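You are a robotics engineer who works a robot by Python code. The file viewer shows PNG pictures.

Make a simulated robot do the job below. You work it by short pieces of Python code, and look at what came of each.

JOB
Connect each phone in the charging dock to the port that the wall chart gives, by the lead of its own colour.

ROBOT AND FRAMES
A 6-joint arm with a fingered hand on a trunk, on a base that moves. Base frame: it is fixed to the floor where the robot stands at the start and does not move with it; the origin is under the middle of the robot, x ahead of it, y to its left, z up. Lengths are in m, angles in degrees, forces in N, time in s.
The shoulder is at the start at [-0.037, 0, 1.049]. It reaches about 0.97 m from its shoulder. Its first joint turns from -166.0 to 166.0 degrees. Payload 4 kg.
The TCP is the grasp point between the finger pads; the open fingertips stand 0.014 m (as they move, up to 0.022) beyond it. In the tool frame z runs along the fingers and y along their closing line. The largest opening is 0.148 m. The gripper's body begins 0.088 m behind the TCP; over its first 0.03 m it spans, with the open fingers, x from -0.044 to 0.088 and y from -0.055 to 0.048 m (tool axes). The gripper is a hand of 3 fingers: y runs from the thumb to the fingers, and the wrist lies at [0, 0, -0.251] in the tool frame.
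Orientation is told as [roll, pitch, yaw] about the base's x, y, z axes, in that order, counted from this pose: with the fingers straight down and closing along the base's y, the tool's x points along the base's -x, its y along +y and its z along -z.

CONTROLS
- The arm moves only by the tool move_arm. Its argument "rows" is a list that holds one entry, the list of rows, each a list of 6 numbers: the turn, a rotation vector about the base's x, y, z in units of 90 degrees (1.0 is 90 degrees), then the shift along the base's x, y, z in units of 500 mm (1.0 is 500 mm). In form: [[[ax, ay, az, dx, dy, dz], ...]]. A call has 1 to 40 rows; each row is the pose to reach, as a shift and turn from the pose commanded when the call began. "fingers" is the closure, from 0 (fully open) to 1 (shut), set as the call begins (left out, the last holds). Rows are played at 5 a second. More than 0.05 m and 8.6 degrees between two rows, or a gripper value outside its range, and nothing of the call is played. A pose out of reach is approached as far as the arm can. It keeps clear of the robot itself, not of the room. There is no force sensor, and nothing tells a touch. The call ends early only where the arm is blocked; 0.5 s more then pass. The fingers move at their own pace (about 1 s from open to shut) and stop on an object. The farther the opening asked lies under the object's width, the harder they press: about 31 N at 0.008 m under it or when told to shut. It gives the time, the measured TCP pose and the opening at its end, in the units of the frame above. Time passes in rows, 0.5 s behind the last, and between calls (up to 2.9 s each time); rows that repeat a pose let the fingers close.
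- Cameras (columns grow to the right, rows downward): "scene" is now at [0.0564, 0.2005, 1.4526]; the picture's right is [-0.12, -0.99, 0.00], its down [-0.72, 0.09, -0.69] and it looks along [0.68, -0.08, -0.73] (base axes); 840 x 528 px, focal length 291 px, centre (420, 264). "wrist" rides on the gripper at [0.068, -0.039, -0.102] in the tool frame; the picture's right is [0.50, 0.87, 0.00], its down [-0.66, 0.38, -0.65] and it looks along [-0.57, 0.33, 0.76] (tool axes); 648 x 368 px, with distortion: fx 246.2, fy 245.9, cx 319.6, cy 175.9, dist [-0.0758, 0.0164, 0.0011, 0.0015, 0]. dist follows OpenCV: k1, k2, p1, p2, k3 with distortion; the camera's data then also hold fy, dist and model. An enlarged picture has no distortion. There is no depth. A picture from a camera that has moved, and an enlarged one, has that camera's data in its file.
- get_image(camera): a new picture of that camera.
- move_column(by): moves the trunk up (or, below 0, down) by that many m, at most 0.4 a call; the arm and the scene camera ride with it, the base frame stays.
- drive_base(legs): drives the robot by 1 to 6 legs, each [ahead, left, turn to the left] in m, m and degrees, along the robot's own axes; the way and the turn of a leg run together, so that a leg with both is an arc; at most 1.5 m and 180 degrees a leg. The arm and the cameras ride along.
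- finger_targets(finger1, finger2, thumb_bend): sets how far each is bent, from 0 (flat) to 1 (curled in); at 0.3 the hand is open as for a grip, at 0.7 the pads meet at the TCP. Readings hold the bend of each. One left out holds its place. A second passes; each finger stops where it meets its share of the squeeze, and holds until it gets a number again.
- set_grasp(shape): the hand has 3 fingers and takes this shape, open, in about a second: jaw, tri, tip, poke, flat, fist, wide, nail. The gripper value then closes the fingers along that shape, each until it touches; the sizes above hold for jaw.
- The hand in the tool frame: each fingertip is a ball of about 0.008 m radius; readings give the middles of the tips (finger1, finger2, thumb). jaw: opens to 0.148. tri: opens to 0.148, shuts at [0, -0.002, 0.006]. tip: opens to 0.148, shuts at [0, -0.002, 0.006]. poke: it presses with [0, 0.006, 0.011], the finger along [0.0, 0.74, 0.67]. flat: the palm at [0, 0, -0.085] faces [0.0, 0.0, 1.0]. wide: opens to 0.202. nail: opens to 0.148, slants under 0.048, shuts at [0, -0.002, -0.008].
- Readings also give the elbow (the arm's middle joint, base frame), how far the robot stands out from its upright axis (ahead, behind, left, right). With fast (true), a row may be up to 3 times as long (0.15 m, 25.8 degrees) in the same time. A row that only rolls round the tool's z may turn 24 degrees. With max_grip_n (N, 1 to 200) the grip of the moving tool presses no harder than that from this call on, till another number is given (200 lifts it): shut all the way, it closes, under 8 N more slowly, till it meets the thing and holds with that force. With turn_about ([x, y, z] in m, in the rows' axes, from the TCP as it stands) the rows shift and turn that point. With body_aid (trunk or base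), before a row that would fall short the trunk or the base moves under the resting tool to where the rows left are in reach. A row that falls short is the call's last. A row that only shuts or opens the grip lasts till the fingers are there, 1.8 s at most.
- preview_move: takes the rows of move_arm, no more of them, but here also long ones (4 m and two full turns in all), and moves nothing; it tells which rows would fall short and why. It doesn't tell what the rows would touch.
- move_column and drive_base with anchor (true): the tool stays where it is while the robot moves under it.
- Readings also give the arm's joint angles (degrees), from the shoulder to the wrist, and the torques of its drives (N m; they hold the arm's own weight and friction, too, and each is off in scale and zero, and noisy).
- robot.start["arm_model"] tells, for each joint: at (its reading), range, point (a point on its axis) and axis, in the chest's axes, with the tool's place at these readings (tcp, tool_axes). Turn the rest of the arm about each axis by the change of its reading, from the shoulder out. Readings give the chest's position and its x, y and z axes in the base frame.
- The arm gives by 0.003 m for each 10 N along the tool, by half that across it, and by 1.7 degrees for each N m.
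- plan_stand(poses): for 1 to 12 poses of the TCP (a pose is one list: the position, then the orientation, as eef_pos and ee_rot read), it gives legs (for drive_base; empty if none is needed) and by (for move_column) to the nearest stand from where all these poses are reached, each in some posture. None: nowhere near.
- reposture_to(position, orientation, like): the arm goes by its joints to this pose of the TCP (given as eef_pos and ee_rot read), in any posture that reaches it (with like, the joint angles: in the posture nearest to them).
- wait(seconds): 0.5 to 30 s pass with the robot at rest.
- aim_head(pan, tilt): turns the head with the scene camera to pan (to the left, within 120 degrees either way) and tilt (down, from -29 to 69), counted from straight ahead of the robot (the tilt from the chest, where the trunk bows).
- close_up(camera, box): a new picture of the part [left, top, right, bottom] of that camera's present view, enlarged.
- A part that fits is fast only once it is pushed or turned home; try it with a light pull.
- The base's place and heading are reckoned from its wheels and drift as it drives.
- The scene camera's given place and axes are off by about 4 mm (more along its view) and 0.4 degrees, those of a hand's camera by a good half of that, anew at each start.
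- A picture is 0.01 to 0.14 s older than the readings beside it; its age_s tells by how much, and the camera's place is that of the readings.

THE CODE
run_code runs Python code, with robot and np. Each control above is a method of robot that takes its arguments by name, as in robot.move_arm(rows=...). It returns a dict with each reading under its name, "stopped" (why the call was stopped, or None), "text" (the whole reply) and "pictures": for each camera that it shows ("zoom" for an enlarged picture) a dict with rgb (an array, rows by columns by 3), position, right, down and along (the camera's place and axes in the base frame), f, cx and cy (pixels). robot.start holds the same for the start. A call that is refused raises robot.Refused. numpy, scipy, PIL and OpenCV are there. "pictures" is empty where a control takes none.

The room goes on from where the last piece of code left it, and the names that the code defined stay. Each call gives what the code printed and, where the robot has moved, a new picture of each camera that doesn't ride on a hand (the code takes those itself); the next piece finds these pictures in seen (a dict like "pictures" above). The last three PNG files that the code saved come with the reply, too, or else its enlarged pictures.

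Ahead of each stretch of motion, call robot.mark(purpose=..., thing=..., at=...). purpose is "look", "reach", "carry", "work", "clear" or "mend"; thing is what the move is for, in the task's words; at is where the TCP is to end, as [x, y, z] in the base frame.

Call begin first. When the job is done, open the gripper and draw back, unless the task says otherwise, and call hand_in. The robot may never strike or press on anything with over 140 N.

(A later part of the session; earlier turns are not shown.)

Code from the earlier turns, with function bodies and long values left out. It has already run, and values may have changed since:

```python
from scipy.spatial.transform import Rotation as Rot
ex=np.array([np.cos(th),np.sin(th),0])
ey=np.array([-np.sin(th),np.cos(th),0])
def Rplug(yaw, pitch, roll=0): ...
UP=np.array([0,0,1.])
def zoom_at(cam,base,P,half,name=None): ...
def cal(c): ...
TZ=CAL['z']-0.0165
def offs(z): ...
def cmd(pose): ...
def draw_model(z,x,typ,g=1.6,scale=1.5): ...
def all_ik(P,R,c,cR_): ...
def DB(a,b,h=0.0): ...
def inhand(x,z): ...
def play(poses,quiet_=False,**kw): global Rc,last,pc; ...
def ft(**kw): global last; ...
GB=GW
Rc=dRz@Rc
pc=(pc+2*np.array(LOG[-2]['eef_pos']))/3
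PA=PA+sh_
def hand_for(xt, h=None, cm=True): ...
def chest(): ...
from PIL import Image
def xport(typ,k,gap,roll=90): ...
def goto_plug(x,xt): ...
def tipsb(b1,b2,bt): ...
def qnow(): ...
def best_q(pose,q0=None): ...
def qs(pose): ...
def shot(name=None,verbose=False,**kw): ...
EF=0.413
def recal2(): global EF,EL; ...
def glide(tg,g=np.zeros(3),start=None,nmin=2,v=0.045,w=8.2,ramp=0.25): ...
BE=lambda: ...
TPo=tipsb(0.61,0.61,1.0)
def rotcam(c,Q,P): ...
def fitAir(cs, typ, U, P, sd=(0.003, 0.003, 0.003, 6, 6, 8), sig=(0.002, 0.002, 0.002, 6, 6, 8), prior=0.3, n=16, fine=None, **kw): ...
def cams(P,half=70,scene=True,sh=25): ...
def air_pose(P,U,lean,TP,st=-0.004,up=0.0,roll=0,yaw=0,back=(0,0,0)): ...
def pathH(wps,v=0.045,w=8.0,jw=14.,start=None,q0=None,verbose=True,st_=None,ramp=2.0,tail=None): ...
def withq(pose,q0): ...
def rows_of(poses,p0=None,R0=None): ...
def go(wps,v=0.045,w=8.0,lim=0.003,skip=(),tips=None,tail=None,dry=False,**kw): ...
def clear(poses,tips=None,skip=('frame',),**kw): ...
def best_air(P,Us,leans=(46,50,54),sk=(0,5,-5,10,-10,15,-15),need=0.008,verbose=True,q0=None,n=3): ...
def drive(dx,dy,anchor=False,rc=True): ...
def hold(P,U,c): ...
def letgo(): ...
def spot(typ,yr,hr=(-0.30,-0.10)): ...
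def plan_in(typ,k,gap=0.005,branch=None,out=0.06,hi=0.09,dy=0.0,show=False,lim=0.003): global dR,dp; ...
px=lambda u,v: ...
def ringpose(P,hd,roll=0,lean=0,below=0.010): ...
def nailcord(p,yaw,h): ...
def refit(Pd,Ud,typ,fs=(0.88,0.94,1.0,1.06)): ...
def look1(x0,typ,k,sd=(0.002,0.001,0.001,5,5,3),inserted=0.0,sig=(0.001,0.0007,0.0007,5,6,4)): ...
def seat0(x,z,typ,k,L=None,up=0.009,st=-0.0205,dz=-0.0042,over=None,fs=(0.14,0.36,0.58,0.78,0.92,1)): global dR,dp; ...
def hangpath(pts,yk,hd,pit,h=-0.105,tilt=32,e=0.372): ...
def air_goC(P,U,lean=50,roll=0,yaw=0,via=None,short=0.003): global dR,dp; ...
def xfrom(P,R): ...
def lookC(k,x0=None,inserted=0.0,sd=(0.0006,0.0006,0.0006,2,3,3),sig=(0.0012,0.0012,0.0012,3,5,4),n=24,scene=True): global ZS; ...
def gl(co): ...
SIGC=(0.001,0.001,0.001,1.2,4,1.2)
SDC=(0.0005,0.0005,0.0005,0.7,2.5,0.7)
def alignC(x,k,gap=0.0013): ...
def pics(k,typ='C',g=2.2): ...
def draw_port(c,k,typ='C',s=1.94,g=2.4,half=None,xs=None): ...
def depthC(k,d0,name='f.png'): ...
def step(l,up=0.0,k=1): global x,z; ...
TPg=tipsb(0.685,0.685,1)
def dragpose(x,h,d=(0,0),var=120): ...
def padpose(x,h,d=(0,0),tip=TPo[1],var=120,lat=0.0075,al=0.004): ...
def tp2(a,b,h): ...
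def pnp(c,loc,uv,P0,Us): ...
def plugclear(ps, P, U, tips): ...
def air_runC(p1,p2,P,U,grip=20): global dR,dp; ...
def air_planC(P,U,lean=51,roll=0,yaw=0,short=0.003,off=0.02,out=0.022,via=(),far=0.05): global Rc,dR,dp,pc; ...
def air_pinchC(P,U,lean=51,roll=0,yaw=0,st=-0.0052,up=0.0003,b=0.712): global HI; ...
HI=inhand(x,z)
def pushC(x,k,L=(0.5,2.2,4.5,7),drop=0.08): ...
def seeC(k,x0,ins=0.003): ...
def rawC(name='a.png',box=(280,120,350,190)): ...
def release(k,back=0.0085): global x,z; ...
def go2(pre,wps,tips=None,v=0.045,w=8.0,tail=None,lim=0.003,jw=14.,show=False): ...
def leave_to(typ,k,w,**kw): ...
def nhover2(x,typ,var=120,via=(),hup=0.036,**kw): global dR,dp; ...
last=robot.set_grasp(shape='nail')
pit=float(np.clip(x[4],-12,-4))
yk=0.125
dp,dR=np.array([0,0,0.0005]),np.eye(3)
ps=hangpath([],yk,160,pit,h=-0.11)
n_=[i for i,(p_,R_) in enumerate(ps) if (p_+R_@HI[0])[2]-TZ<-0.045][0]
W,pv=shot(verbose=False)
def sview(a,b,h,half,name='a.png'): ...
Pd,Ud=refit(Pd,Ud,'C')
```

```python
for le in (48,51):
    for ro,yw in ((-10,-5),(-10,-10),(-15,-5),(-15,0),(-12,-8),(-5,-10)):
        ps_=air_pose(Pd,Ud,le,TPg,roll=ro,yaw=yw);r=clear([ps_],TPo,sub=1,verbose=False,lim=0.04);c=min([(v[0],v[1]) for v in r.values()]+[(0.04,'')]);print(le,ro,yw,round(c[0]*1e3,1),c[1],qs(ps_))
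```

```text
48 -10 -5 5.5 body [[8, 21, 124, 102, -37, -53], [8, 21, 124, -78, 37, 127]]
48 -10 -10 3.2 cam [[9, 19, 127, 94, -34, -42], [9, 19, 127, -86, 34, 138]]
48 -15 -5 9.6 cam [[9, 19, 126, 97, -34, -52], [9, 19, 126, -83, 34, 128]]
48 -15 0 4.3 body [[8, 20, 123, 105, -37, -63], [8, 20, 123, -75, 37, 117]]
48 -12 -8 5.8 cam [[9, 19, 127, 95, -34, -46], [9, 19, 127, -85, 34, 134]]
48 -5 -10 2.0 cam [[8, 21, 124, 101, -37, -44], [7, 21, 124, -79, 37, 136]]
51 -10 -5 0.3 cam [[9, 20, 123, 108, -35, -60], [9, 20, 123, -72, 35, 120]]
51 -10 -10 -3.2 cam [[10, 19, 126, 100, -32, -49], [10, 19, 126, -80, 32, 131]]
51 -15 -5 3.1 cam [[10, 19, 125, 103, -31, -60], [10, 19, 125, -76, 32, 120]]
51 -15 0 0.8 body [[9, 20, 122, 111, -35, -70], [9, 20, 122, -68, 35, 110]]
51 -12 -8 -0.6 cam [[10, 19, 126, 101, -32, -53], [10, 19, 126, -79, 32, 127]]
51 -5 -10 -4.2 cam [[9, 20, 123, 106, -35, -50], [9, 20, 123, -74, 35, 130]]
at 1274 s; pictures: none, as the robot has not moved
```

```python
def air_planC(P,U,lean=51,roll=0,yaw=0,short=0.003,off=0.02,out=0.022,via=(),far=0.05,br=None,wout=0.0):
    global dp,dR,pc,Rc
    dp,dR=np.array([0,0,0.0007]),np.eye(3);TPg=tipsb(0.681,0.681,1);ap=lambda b:cmd(air_pose(P,U,lean,TPg,roll=roll,yaw=yaw,back=b))
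    tn=np.array(last['fingertips']);w1=ap((-0.016,0,far));w1=(w1[0]-ex*wout,w1[1]);w1q=w1
    if br: w1q=w1+([np.array(q,float) for q in all_ik(w1[0],w1[1],*chest()) if np.sign(q[4])==br and abs(q[3])<162 and abs(q[5])<170][0],)
    p1=go(([(pc-Rc[:,2]*off-ex*out,Rc)] if off or out else [])+list(via)+[w1q],tips=tn,dry=True);print('plug clearance',plugclear(p1,P,U,tn))
    p2=[ap((-0.013,0,far-0.012)),ap((-0.008,0,0.022)),ap((-0.003,0,0.009)),ap((0,0,short))];p2[0]=(p2[0][0]-ex*wout*0.5,p2[0][1]);print(plugclear([w1]+p2,P,U,TPo))
    print([(lambda r:min([(round(v[0]*1e3,1),v[1]) for v in r.values()]+[(20,'')]))(clear([p_],TPo,sub=1,verbose=False,lim=0.02)) for p_ in [w1]+p2])
    return p1,p2
p1,p2=air_planC(Pd,Ud,lean=48,roll=-15,yaw=-5,br=1,via=[DB(0.335,0.15,-0.105)],wout=0.012,far=0.045)
```

```text
rows 24 way [[29, 15, 138, -27, -19, -100], [31, 10, 143, -32, -20, -97], [2, 15, 130, -78, 37, 128]] J2min 6 J3 130 144 |J5|min 0
clearance {'table': (11.7, 'F1p', 23)}
plug clearance [17, 41, 44, 45, 44, 39, 34, 28, 22, 17, 14, 12, 11, 13, 16, 20, 25, 30, 35, 39, 42, 44, 46, 46]
[35, 22, 9, 6, 7]
[(np.float64(13.7), np.str_('cam')), (np.float64(7.7), np.str_('cam')), (np.float64(4.7), np.str_('cam')), (np.float64(7.4), np.str_('cam')), (np.float64(9.6), np.str_('cam'))]
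at 1274 s; pictures: scene
```

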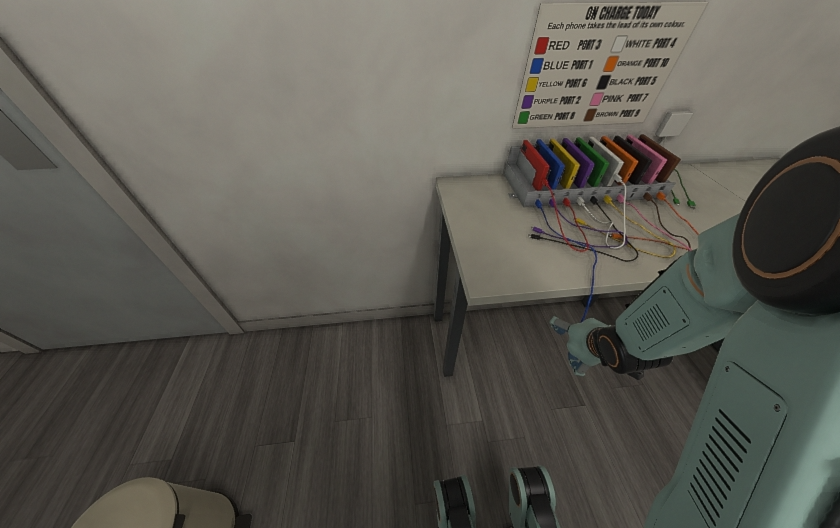

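```python
def air_planC(P,U,lean=51,roll=0,yaw=0,short=0.003,off=0.02,out=0.022,via=(),far=0.05,br=None,wout=0.0,rise=0.016):
    global dp,dR,pc,Rc
    dp,dR=np.array([0,0,0.0007]),np.eye(3);TPg=tipsb(0.681,0.681,1);ap=lambda b:cmd(air_pose(P,U,lean,TPg,roll=roll,yaw=yaw,back=b))
    tn=np.array(last['fingertips']);w1=ap((-rise,0,far));w1=(w1[0]-ex*wout,w1[1]);w1q=w1
    if br: w1q=w1+([np.array(q,float) for q in all_ik(w1[0],w1[1],*chest()) if np.sign(q[4])==br and abs(q[3])<162 and abs(q[5])<170][0],)
    p1=go(([(pc-Rc[:,2]*off-ex*out,Rc)] if off or out else [])+list(via)+[w1q],tips=tn,dry=True);print('plug clearance',plugclear(p1,P,U,tn))
    return p1,air_inC(P,U,lean,roll,yaw,short,far,wout,rise,w1)
def air_inC(P,U,lean=51,roll=0,yaw=0,short=0.003,far=0.05,wout=0.0,rise=0.016,w1=None):
    TPg=tipsb(0.681,0.681,1);ap=lambda b:cmd(air_pose(P,U,lean,TPg,roll=roll,yaw=yaw,back=b));w1=(pc,Rc) if w1 is None else w1
    p2=[ap((-rise*0.8,0,far-0.012)),ap((-rise*0.5,0,0.022)),ap((-rise*0.2,0,0.009)),ap((0,0,short))];p2[0]=(p2[0][0]-ex*wout*0.5,p2[0][1])
    S=Slerp([0,1],Rot.from_matrix([w1[1],p2[-1][1]]));p2=[(p[0],S(t).as_matrix()) for p,t in zip(p2,(0.4,0.8,1,1))]
    print(plugclear([w1]+p2,P,U,TPo),[(lambda r:min([(round(float(v[0])*1e3,1),str(v[1])) for v in r.values()]+[(20,'')]))(clear([p_],TPo,sub=1,verbose=False,lim=0.02)) for p_ in [w1]+p2])
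    return p2
from scipy.spatial.transform import Slerp
p1,p2=air_planC(Pd,Ud,lean=48,roll=-15,yaw=-5,br=1,via=[DB(0.335,0.15,-0.115)],wout=0.006,far=0.045,rise=-0.002)
robot.mark(purpose='reach',thing='blue lead, hanging phone plug',at=p2[-1][0].tolist())
play(p1,max_grip_n=20);ft(finger1=0.62,finger2=0.62,thumb_bend=1.0)
Pd,Ud=refit(Pd,Ud,'C',fs=(0.96,1.0,1.04))
```

```text
rows 24 way [[29, 15, 138, -27, -19, -100], [31, 10, 143, -32, -20, -97], [2, 18, 130, -82, 37, 132]] J2min 9 J3 130 143 |J5|min 0
clearance all > 12 mm
plug clearance [17, 41, 41, 41, 42, 39, 33, 27, 22, 16, 11, 8, 7, 7, 10, 14, 18, 23, 28, 31, 34, 36, 38, 38]
[30, 19, 9, 6, 7] [(20, ''), (16.6, 'cam'), (12.6, 'cam'), (10.6, 'cam'), (9.6, 'cam')]
t 1278.8 tips [[26.9, 15.7, -7.1], [-27.3, 16.4, -6.7], [0.8, -32.3, -6.7]] q [3, 18, 130, -82, 37, 132] tq [0.89, -16.24, -3.45, -0.25, 0.49, 0.11] err [-0.9 -1.4 -0.1]
t 1280.0 bend [0.67, 0.67, 0.92] tips [[15.9, 9.7, 0.9], [-15.2, 9.2, 0.5], [0.1, 10.4, -24.1]] 
no ports in view
[-37, -42, -44]
fitJ C [ 374.35   82.42 -120.02] [-32.9  -0.2  94.5] inl ['22/27'] sd [1.1  0.27 1.78] [0.9 6.  2.4]
  plug frame: L [-24.8  60.6 -31. ] R [-29.8  74.7  -3.7] heights L,R [-57.1 -45.2] hand [-16.6  67.4 -23.7]
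air [ 377.3   83.4 -119.5] nose [-0.22 -0.32 -0.92] up [-0.02  0.95 -0.32] tips [[-29.8, 3.7, 74.7], [-24.8, 31.0, 60.6], [-49.6, 25.8, 74.8]] hand [-10.8  68.6 -28.1]
at 1280 s; pictures: scene, w.png, f.png
```

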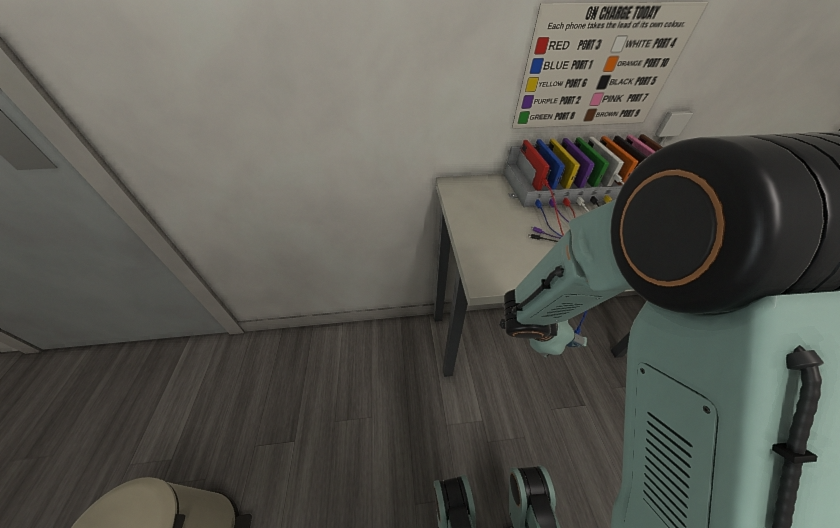

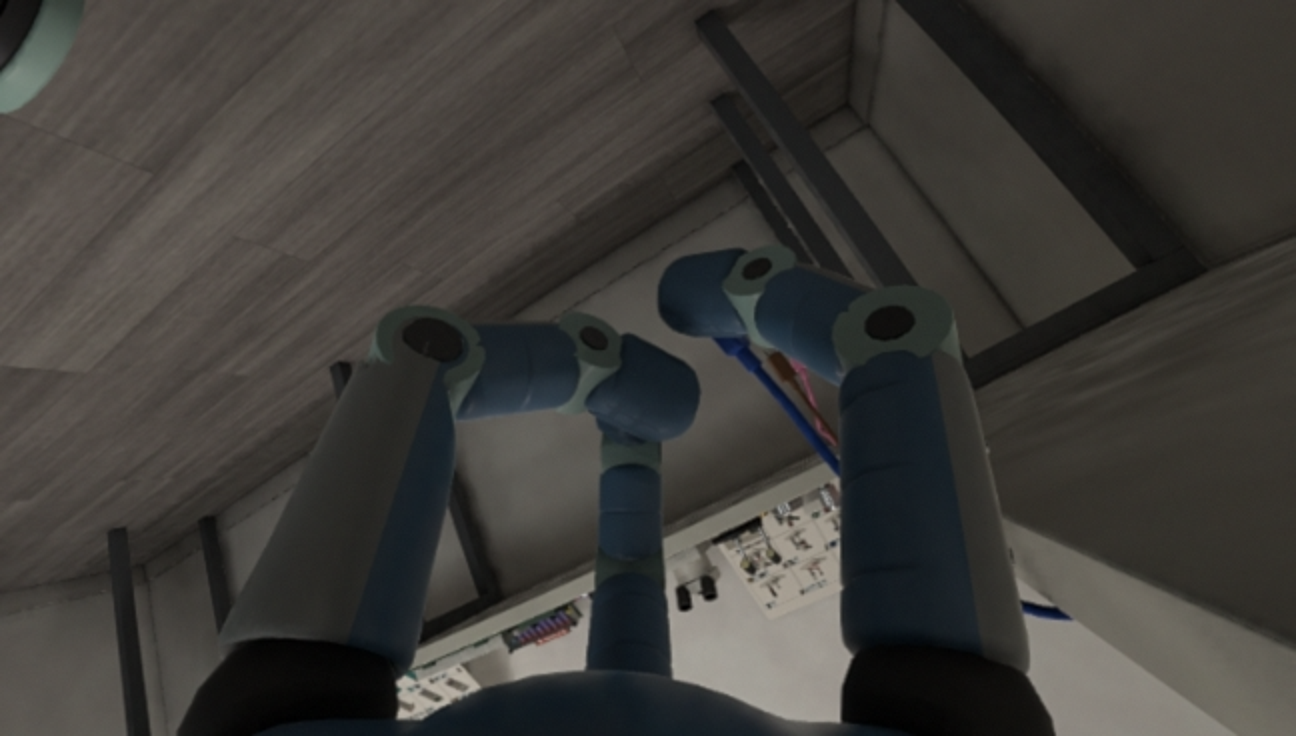

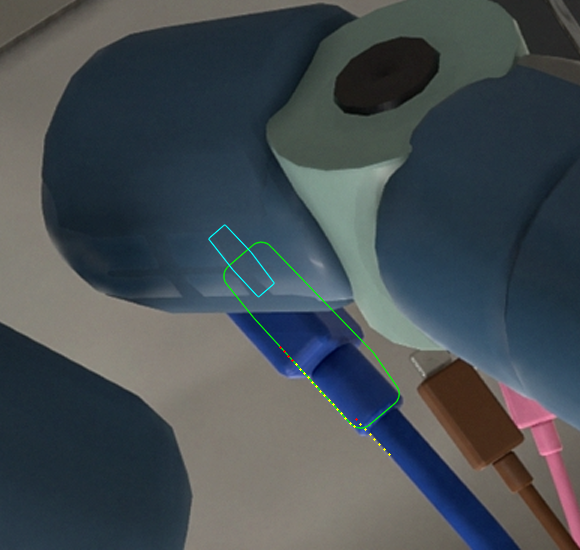

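```python
def mkU(n,u):
    n=BE().T@np.array(n,float);n/=np.linalg.norm(n);u=BE().T@np.array(u,float);u-=n*(u@n);u/=np.linalg.norm(u);return np.c_[n,np.cross(u,n),u]
Pd,Ud=DB(0.3782,0.1112,-0.1207),mkU((-0.28,-0.03,-0.96),(-0.21,0.98,0.03))
def showAir(c,P,U,name='a.png',typ='C'): Image.fromarray(draw_model(rotcam(c,U.T,P),np.r_[P,0,0,90],typ,2.2)).save(name)
cs=cams(Pd);showAir(cs[0],Pd,Ud);showAir(cs[1],Pd,Ud,'b.png')
```

```text
no ports in view
at 1280 s; pictures: w.png, a.png, b.png
```

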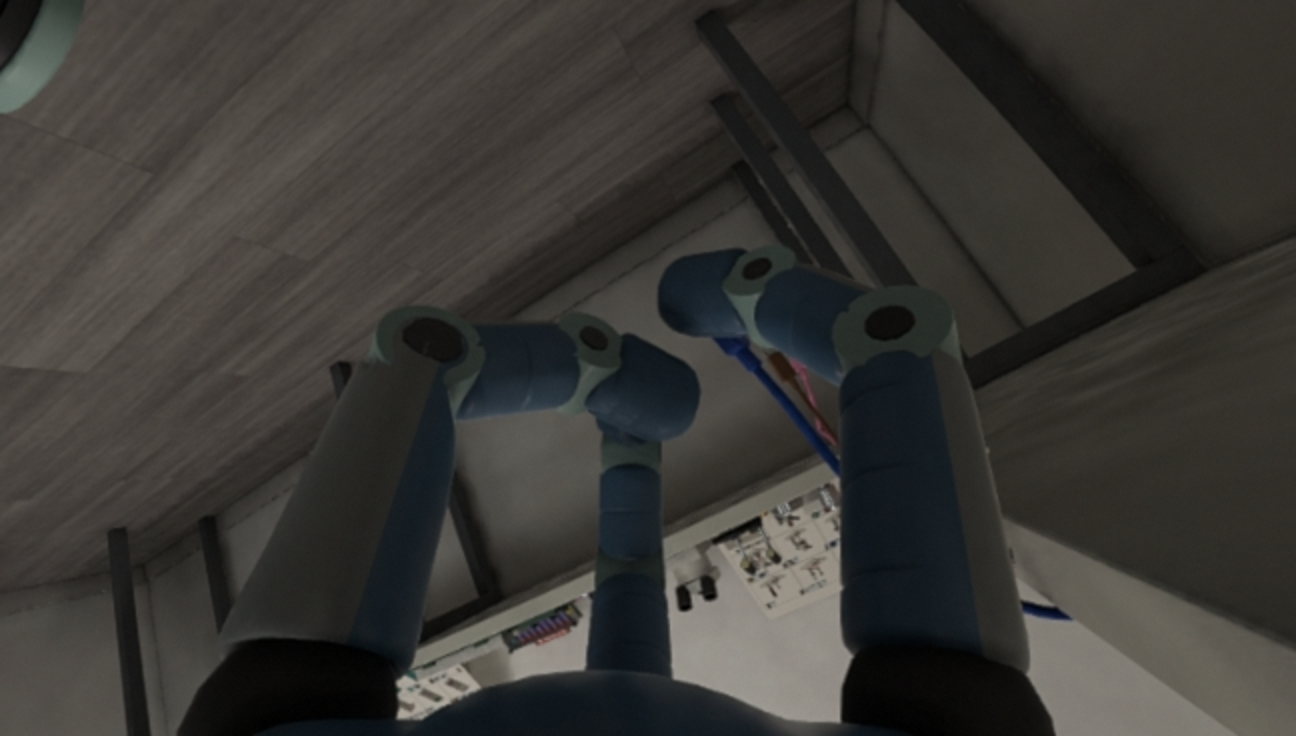

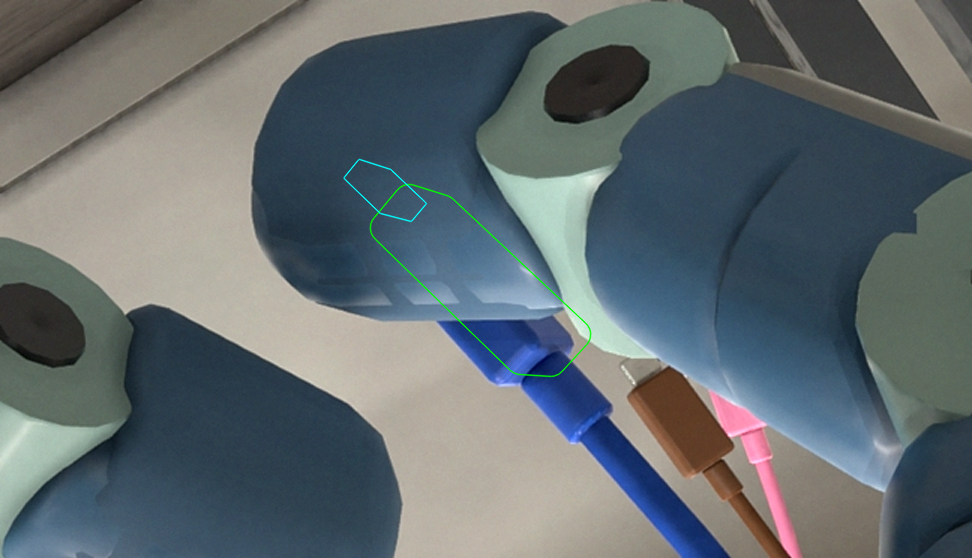

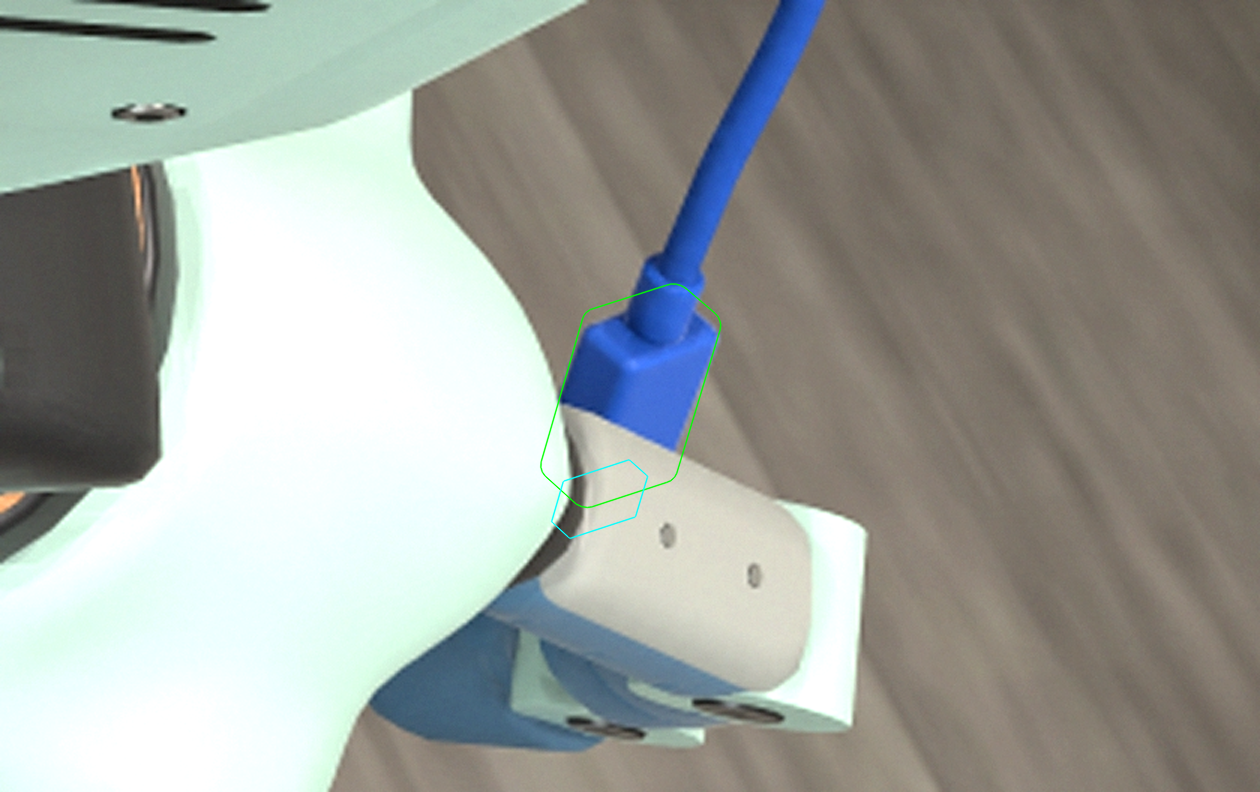

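```python
Pd=Pd-ex*0.002
p2=air_inC(Pd,Ud,48,-15,-5,far=0.045,wout=0.006,rise=-0.002);play([(pc,Rc)]+p2)
P0_,U0_=Pd.copy(),Ud.copy()
Pd,Ud=refit(Pd,Ud,'C',fs=(0.96,1.0,1.04));dp,dR=offs(cams(Pd,scene=False)[0])
```

```text
[29, 19, 9, 6, 7] [(20, ''), (18.2, 'cam'), (14.0, 'cam'), (11.9, 'cam'), (10.9, 'cam')]
t 1281.5 tips [[19.5, 12.4, 5.5], [-19.5, 11.9, 6.0], [0.1, 27.7, -38.1]] q [9, 19, 127, -84, 33, 129] tq [1.95, -17.47, -3.34, -0.26, 0.42, 0.14] err [-0.7 -0.9 -1.7]
no ports in view
[118, 117, 73]
fitJ C [ 377.04  111.25 -120.05] [-26.6  -0.   90. ] inl ['142/156'] sd [0.2  0.14 0.41] [0.2 0.6 0.3]
  plug frame: L [ -6.7  -5.7 -17.5] R [-8.2  3.3 20.5] heights L,R [-125.7 -116.8] hand [ -1.1  47.1 -13.3]
air [ 377.   111.3 -120.1] nose [-0.22 -0.   -0.98] up [-0.23  0.97  0.05] tips [[-8.2, -20.5, 3.3], [-6.7, 17.5, -5.7], [-50.1, 3.5, 16.8]] hand [ -1.1  47.1 -13.3]
no ports in view
at 1281 s; pictures: scene, f.png, w.png
```

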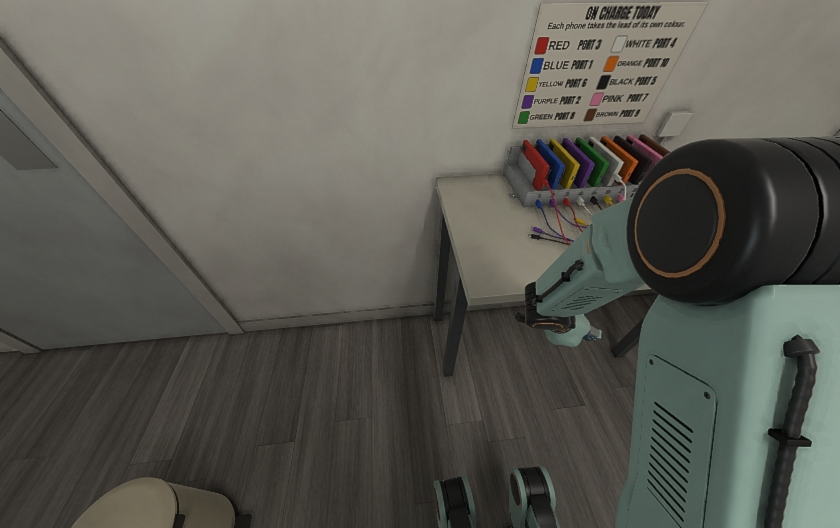

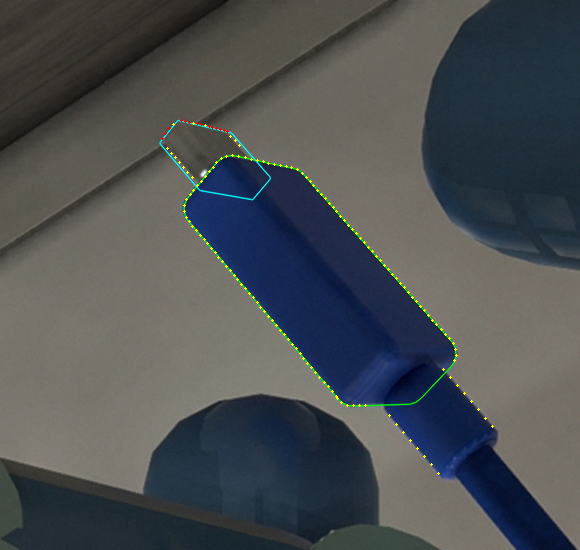

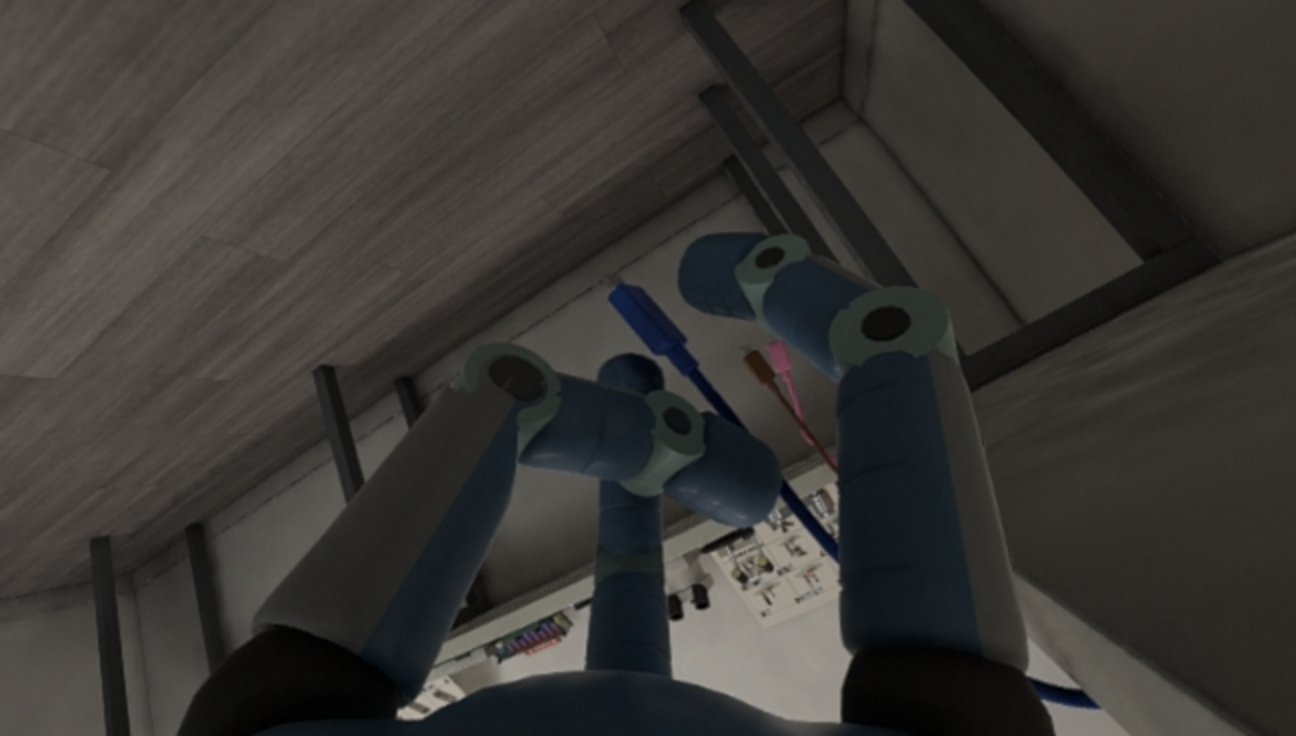

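```python
def clr1(p_,tips=None):
    r=clear([p_],TPo if tips is None else tips,sub=1,verbose=False,lim=0.03);return min([(round(float(v[0])*1e3,1),str(v[1])) for v in r.values()]+[(30,'')])
best=None
for le in (47,49,51):
    for ro in (-14,-12,-10,-8):
        for yw in (0,-2,-4,-6):
            c=clr1(air_pose(Pd,Ud,le,TPg,roll=ro,yaw=yw,st=-0.0052))
            if c[0]>=6.5:
                k_=np.hypot(ro,yw)+0.5*(51-le)
                if best is None or k_<best[0]: best=(k_,le,ro,yw,c)
print(best)
def air_pinchC(P,U,lean=51,roll=0,yaw=0,st=-0.0052,up=0.0003,b=0.712):
    global HI
    TPg=tipsb(0.681,0.681,1);tg=cmd(air_pose(P,U,lean,TPg,st=st,up=up,roll=roll,yaw=yaw))
    if np.linalg.norm(tg[0]-pc)>0.0007: play(glide(tg,nmin=2))
    ft(finger1=b,finger2=b);cs=cams(P,scene=False);U0=U@Rplug(yaw*0.6,0,0)[:, :] if False else U
    P,U=fitAir(cs,'C',U0,P+U[:,0]*0.003,sd=(0.002,0.002,0.002,4,4,4+abs(roll)*0.6),sig=(0.002,0.002,0.002,6,6,8+abs(roll)*0.6));HI=hold(P,U,cs[0]);return P,U
Pd,Ud=air_pinchC(Pd,Ud,lean=best[1],roll=best[2],yaw=best[3])
```

```text
(np.float64(14.0), 47, -12, 0, (7.6, 'cam'))
t 1282.1 tips [[19.5, 12.4, 5.5], [-19.5, 11.9, 6.0], [0.1, 27.7, -38.1]] q [9, 19, 126, -82, 35, 127] tq [1.06, -16.52, -4.1, -0.12, 0.5, 0.1] err [ 0.8 -1.  -0.2]
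t 1283.4 bend [0.69, 0.69, 1.0] tips [[9.4, 2.7, 6.9], [-9.0, 2.5, 7.2], [0.1, 28.1, -38.7]] 
no ports in view
fitJ C [ 378.64  112.32 -121.26] [-26.5   1.9  80.2] inl ['74/85'] sd [0.5  0.33 0.79] [0.3 0.8 0.8]
  plug frame: L [-6.  -0.4 -7.2] R [-6.3  0.5 11.2] heights L,R [-123.1 -119.1] hand [  0.   46.7 -12.4]
air [ 373.8  112.5 -124. ] nose [-0.23  0.03 -0.97] up [-0.38  0.92  0.12] tips [[-6.3, -11.2, 0.5], [-6.0, 7.2, -0.4], [-56.5, -1.5, 14.5]] hand [ 0.3 44.8 -2.6]
ray fix -2.5; tips at [-5.2 -0.8 -1.9]
at 1283 s; pictures: scene, w.png, f.png
```

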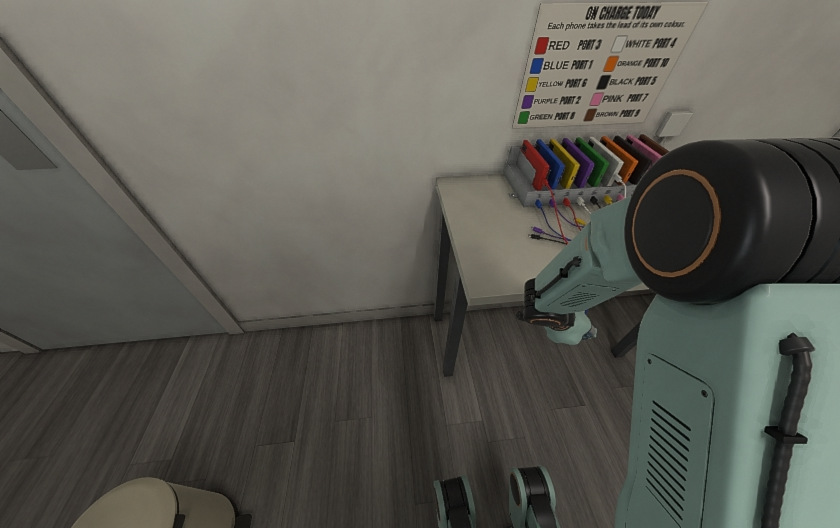

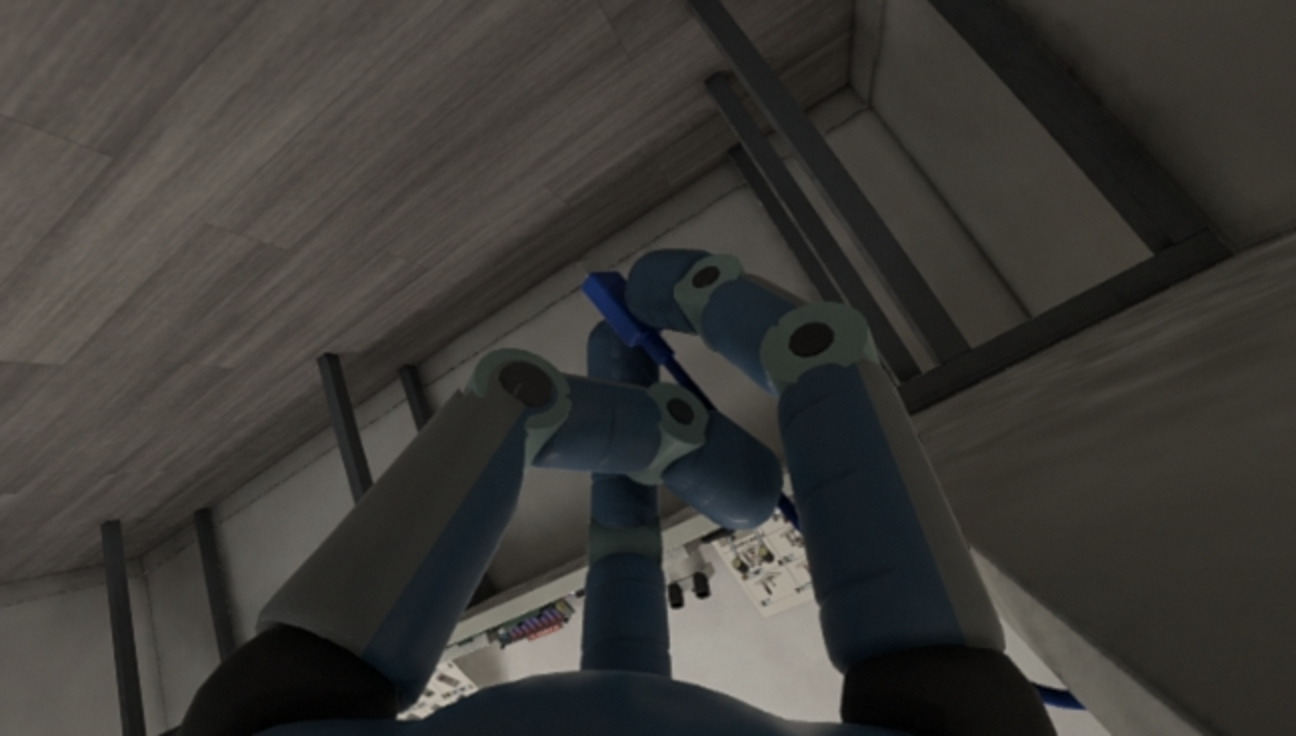

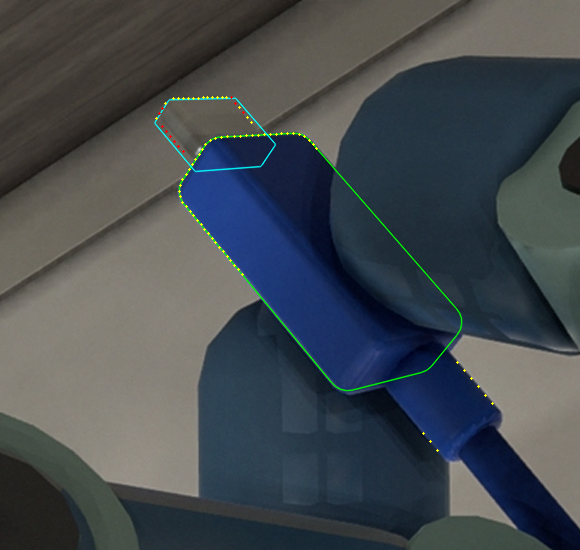

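```python
for out in (0.075,0.09):
    ps=plan_in('C',2,dy=0.03,branch=1,out=out,hi=0.115,show=True,lim=0.004)
    if ps: break
print(clr1(hand_for(xport('C',2,-0.006)),np.array(last['fingertips'])))
```

```text
branch [26, 32, 64, 38, 34, 131] vert False rows 25 clear -24.0 table J3max 126 ok False
branch [26, 32, 64, 38, 34, 131] vert True rows 29 clear -1.5 table J3max 125 ok False
branch [26, 32, 64, 38, 34, 131] vert False rows 25 clear -19.9 table J3max 126 ok False
branch [26, 32, 64, 38, 34, 131] vert True rows 29 clear 4.3 table J3max 125 ok True
[ 372.  119. -111.] [-0.26  0.04 -0.97] [  8.  19. 125. -78.  35. 122.]
[357. 125. -96.] [-0.4   0.09 -0.91] [ 10.  16. 123. -59.  37.  98.]
[343. 130. -76.] [-0.49  0.22 -0.84] [ 13.  13. 120. -37.  39.  70.]
[332. 135. -51.] [-0.49  0.39 -0.78] [ 21.   8. 118. -14.  41.  43.]
[322. 144.  -9.] [-0.36  0.57 -0.74] [ 30.   1. 121.  11.  43.  18.]
[340. 147.  42.] [-0.1   0.65 -0.75] [ 34.  -6. 121.  22.  43.  19.]
[383. 139.  83.] [ 0.16  0.68 -0.71] [ 34.  -7. 117.  28.  42.  30.]
[429. 130. 110.] [ 0.4   0.69 -0.61] [ 33.  -4. 111.  32.  40.  42.]
[469. 121. 121.] [ 0.59  0.65 -0.48] [ 33.  -1. 106.  36.  38.  56.]
[502. 113. 122.] [ 0.75  0.56 -0.35] [ 32.   3. 102.  39.  37.  70.]
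[536. 103. 121.] [ 0.87  0.43 -0.23] [31.  7. 97. 41. 35. 85.]
[574.  92. 119.] [ 0.96  0.26 -0.13] [ 30.  12.  91.  42.  34. 100.]
[625.  79. 113.] [ 1.    0.08 -0.04] [ 29.  19.  82.  43.  33. 117.]
[682.  72.  99.] [ 1.   -0.01  0.  ] [ 27.  28.  69.  41.  33. 128.]
[702.  73.  89.] [1. 0. 0.] [ 26.  32.  64.  38.  34. 131.]
(1.3, 'F2m')
at 1283 s; pictures: scene
```

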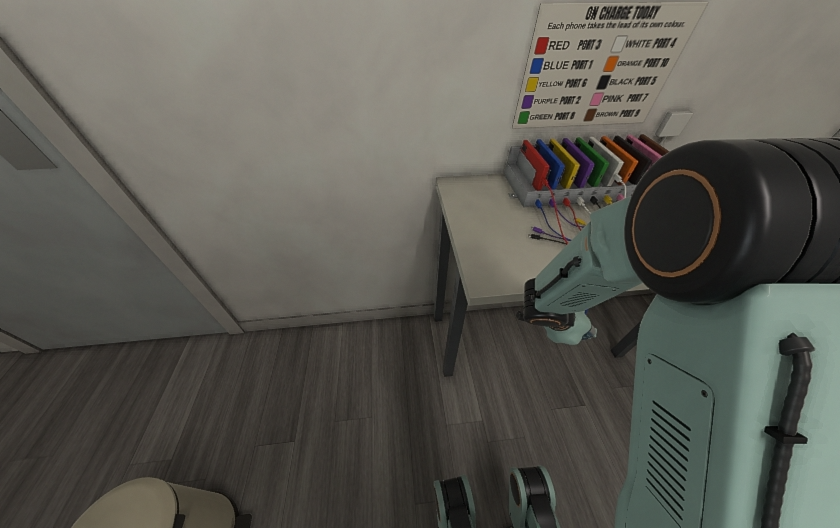

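```python
tn=np.array(last['fingertips'])
print(clear([hand_for(xport('C',2,-0.006))],tn,sub=1,verbose=False,lim=0.01))
def plan_side(k,dy=0.03,out=0.09,hi=0.115,branch=1,gap=0.005,o1=0.03,frac=1.0):
    global dp,dR
    dp,dR=np.array([0,0,0.003]),np.eye(3);xa=xport('C',k,0.05);xa[2]+=0.02;a,b=hand_for(xa),hand_for(xport('C',k,gap));G=pc+Rc@GB;y0=G@ey;yk_=b[0]@ey
    q=[q for q in all_ik(b[0],b[1],*chest()) if np.sign(q[4])==branch and abs(q[3])<160 and abs(q[5])<168][0];q0=qnow()
    zt=-UP+ex*0.12;rv=np.cross(Rc[:,2],zt/np.linalg.norm(zt));R1=Rot.from_rotvec(frac*rv/np.linalg.norm(rv)*np.arcsin(min(1,np.linalg.norm(rv)))).as_matrix()@Rc
    w0=(pc-ex*o1+UP*0.022,Rc);w1=(DB(EF-out-0.005,y0+dy,0.0)-R1@GB,R1);qa=best_q(w0);qb=best_q(w1,qa)
    ps=pathH([w0+(qa,),w1+(qb,),DB(0.47,0.6*(y0+dy)+0.4*yk_,hi),withq(a,q),withq(b,q)],tail=4);clear(ps,tn);print(robot.preview_move(rows=[rows_of(ps[:40])])['text'][:100])
    for (p_,R_),q in list(zip(ps,pathH.q))[::2]:
        c=p_+R_@HI[0];print(np.round(BE()@(c-[0,0,TZ])*1e3),np.round(BE()@(R_@HI[1][:,0]),2),np.round(q),clr1((p_,R_),tn))
    return ps
ps=plan_side(2,frac=0.6,out=0.095)
```

```text
{'ph2': (np.float64(0.008925844494315743), np.str_('F2tip'), 0), 'C1': (np.float64(0.007285117157094803), np.str_('F2m'), 0), 'C1r': (np.float64(0.0012667991189502913), np.str_('F2m'), 0)}
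rows 28 way [[8, 19, 126, -80, 35, 126], [9, 14, 131, -81, 34, 125], [22, -6, 128, -12, 33, 47], [28, 24, 75, 43, 33, 125], [26, 31, 64, 38, 34, 131]] J2min -10 J3 64 133 |J5|min 33
clearance {'table': (8.2, 'cam', 0), 'C1r': (5.6, 'F2m', 27)}
every row is in reach
fingertips at the last pose, as now bent (base frame): [[0.602, 0.373, 0.883],
[ 364.  114. -116.] [-0.24  0.03 -0.97] [  9.  18. 127. -81.  35. 126.] (10.0, 'cam')
[328. 124. -71.] [-0.28  0.06 -0.96] [ 10.   7. 133. -70.  34. 111.] (30, '')
[319. 133. -47.] [-0.35  0.16 -0.92] [ 13.   2. 131. -49.  33.  83.] (30, '')
[315. 142. -24.] [-0.35  0.3  -0.89] [ 19.  -3. 129. -24.  33.  56.] (30, '')
[323. 150.  10.] [-0.15  0.45 -0.88] [ 23.  -8. 128.  -6.  33.  48.] (30, '')
[352. 148.  45.] [ 0.09  0.54 -0.84] [ 26. -10. 125.   4.  33.  51.] (30, '')
[392. 141.  77.] [ 0.33  0.58 -0.75] [ 28.  -9. 119.  13.  33.  57.] (30, '')
[436. 131. 102.] [ 0.53  0.58 -0.62] [ 29.  -6. 113.  21.  33.  65.] (30, '')
[477. 122. 113.] [ 0.7   0.54 -0.47] [ 29.  -2. 108.  27.  33.  74.] (30, '')
[513. 113. 115.] [ 0.83  0.45 -0.32] [ 30.   2. 102.  33.  33.  85.] (30, '')
[551. 102. 115.] [ 0.93  0.32 -0.2 ] [30.  7. 96. 38. 33. 97.] (30, '')
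[598.  88. 113.] [ 0.98  0.16 -0.09] [ 29.  14.  88.  42.  33. 110.] (30, '')
[665.  73. 106.] [ 1.  0. -0.] [ 28.  24.  75.  43.  33. 125.] (30, '')
[706.  73.  88.] [ 1. -0.  0.] [ 26.  31.  65.  38.  34. 131.] (8.2, 'F2m')
at 1283 s; pictures: scene
```

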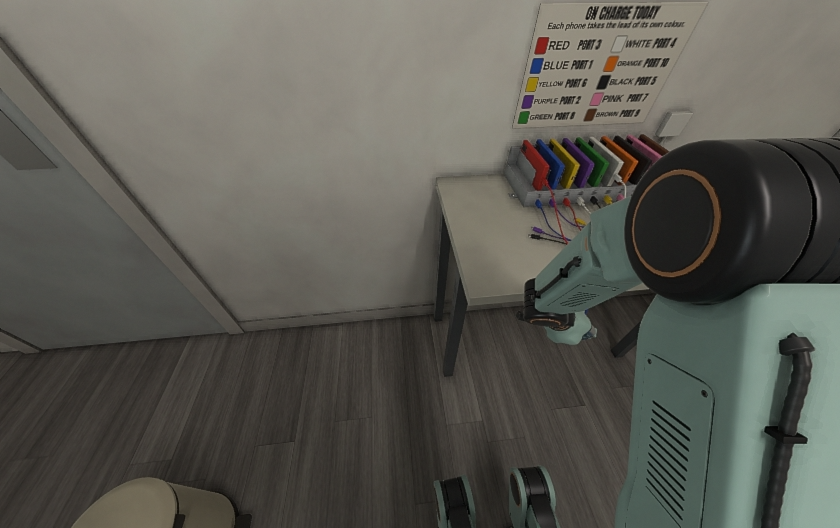

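```python
robot.mark(purpose='carry',thing='blue lead, phone plug to phone 2',at=ps[-1][0].tolist());play(ps)
x,z=lookC(2,sig=SIGC,sd=SDC)
```

```text
t 1289.7 tips [[8.1, 5.2, 5.3], [-9.6, 5.2, 6.9], [0.0, 26.3, -40.1]] q [26, 31, 65, 38, 34, 131] tq [2.95, -25.29, -7.99, 0.41, -0.5, 0.15] err [ 0.  -0.2 -0.3]
   tieE n 36 (12 horiz) score 0.36 shift [0.02 0.02]
   tieE n 26 (11 horiz) score 0.34 shift [-0.31  0.14]
fitJ C [709.18  75.17  81.83] [-0.3 -1.5 88.9] inl ['71/94', '32/36'] sd [0.03 0.11 0.14] [0.4 0.7 0.4]
  plug frame: L [-6.  -1.7 -8.1] R [-7.  -0.1  9.6] heights L,R [80.2 82.1] hand [26.9 44.8 -2.5]
  tip rel port: ahead -6.48 left 1.73 up -1.71 | yaw -0.3 pitch -1.5 roll 88.9
at 1290 s; pictures: scene, w.png, f.png
```

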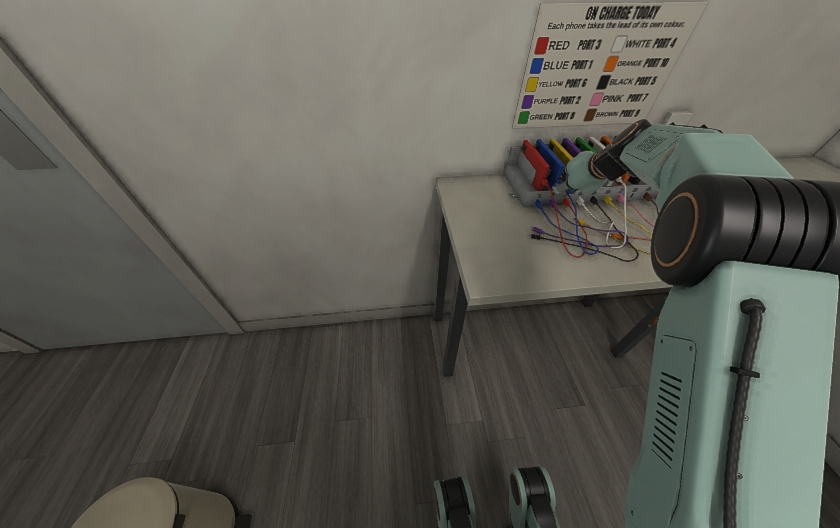

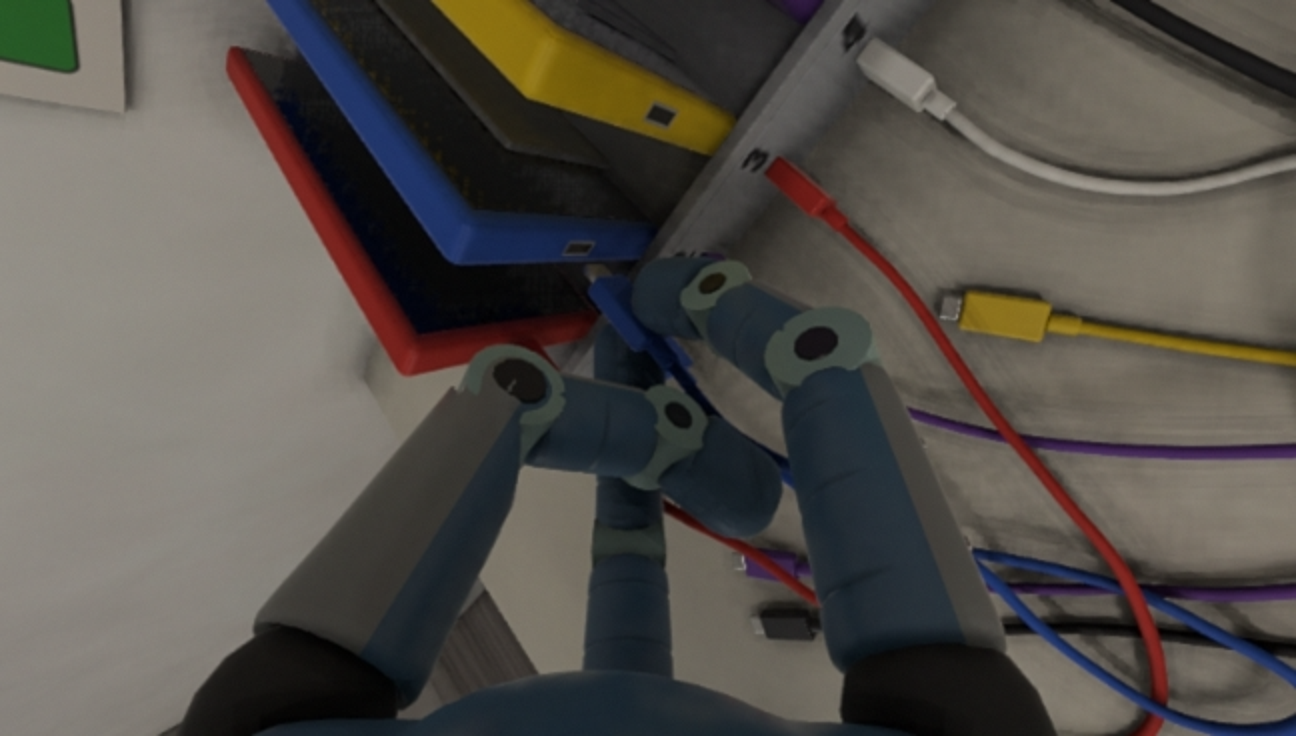

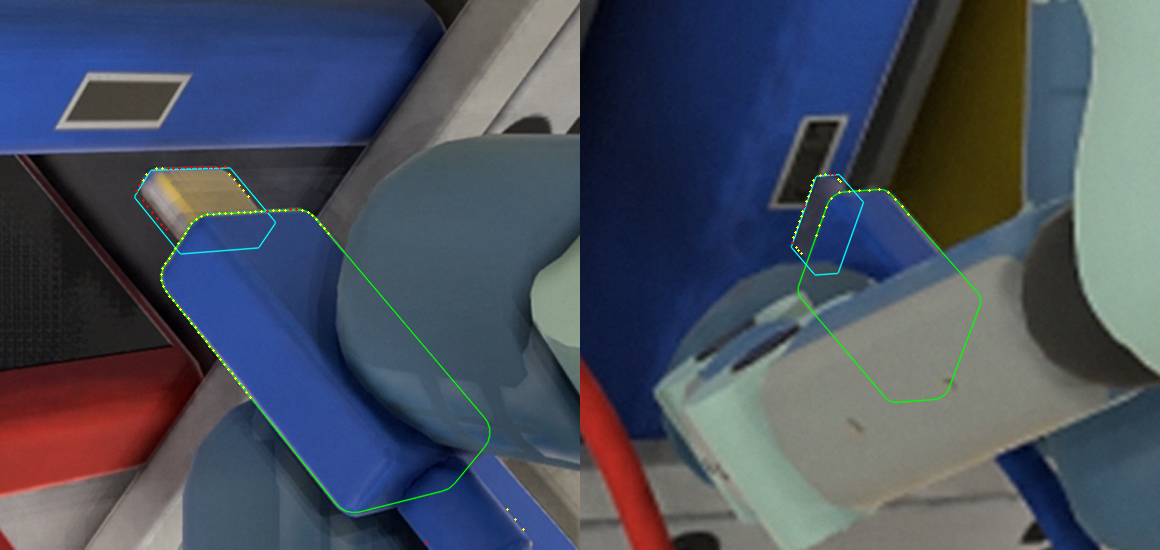

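```python
HI=inhand(x,z);robot.mark(purpose='work',thing='blue lead, plug into phone 2',at=goto_plug(x,xport('C',2,0.0013))[0].tolist());x,z=alignC(x,2,gap=0.002)
```

```text
t 1290.5 tips [[8.1, 5.2, 5.3], [-9.6, 5.2, 6.9], [0.0, 26.3, -40.1]] q [26, 32, 64, 41, 34, 129] tq [3.33, -25.29, -8.25, 0.57, -0.46, 0.06] err [ 0.2 -1.6 -2.6]
   tieE n 24 (8 horiz) score 0.41 shift [-0.13  0.1 ]
   tieE n 23 (9 horiz) score 0.45 shift [-0.62  0.01]
fitJ C [713.77  73.33  82.39] [ 0.  -0.6 90.4] inl ['78/95', '37/39'] sd [0.03 0.08 0.1 ] [0.3 0.5 0.5]
  plug frame: L [-6.  -1.7 -7.8] R [-7.  -0.1  9.9] heights L,R [80.8 82.3] hand [27.1 46.2 -1.4]
  tip rel port: ahead -1.89 left -0.01 up -0.89 | yaw 0.0 pitch -0.6 roll 90.4
at 1291 s; pictures: scene, w.png, f.png
```

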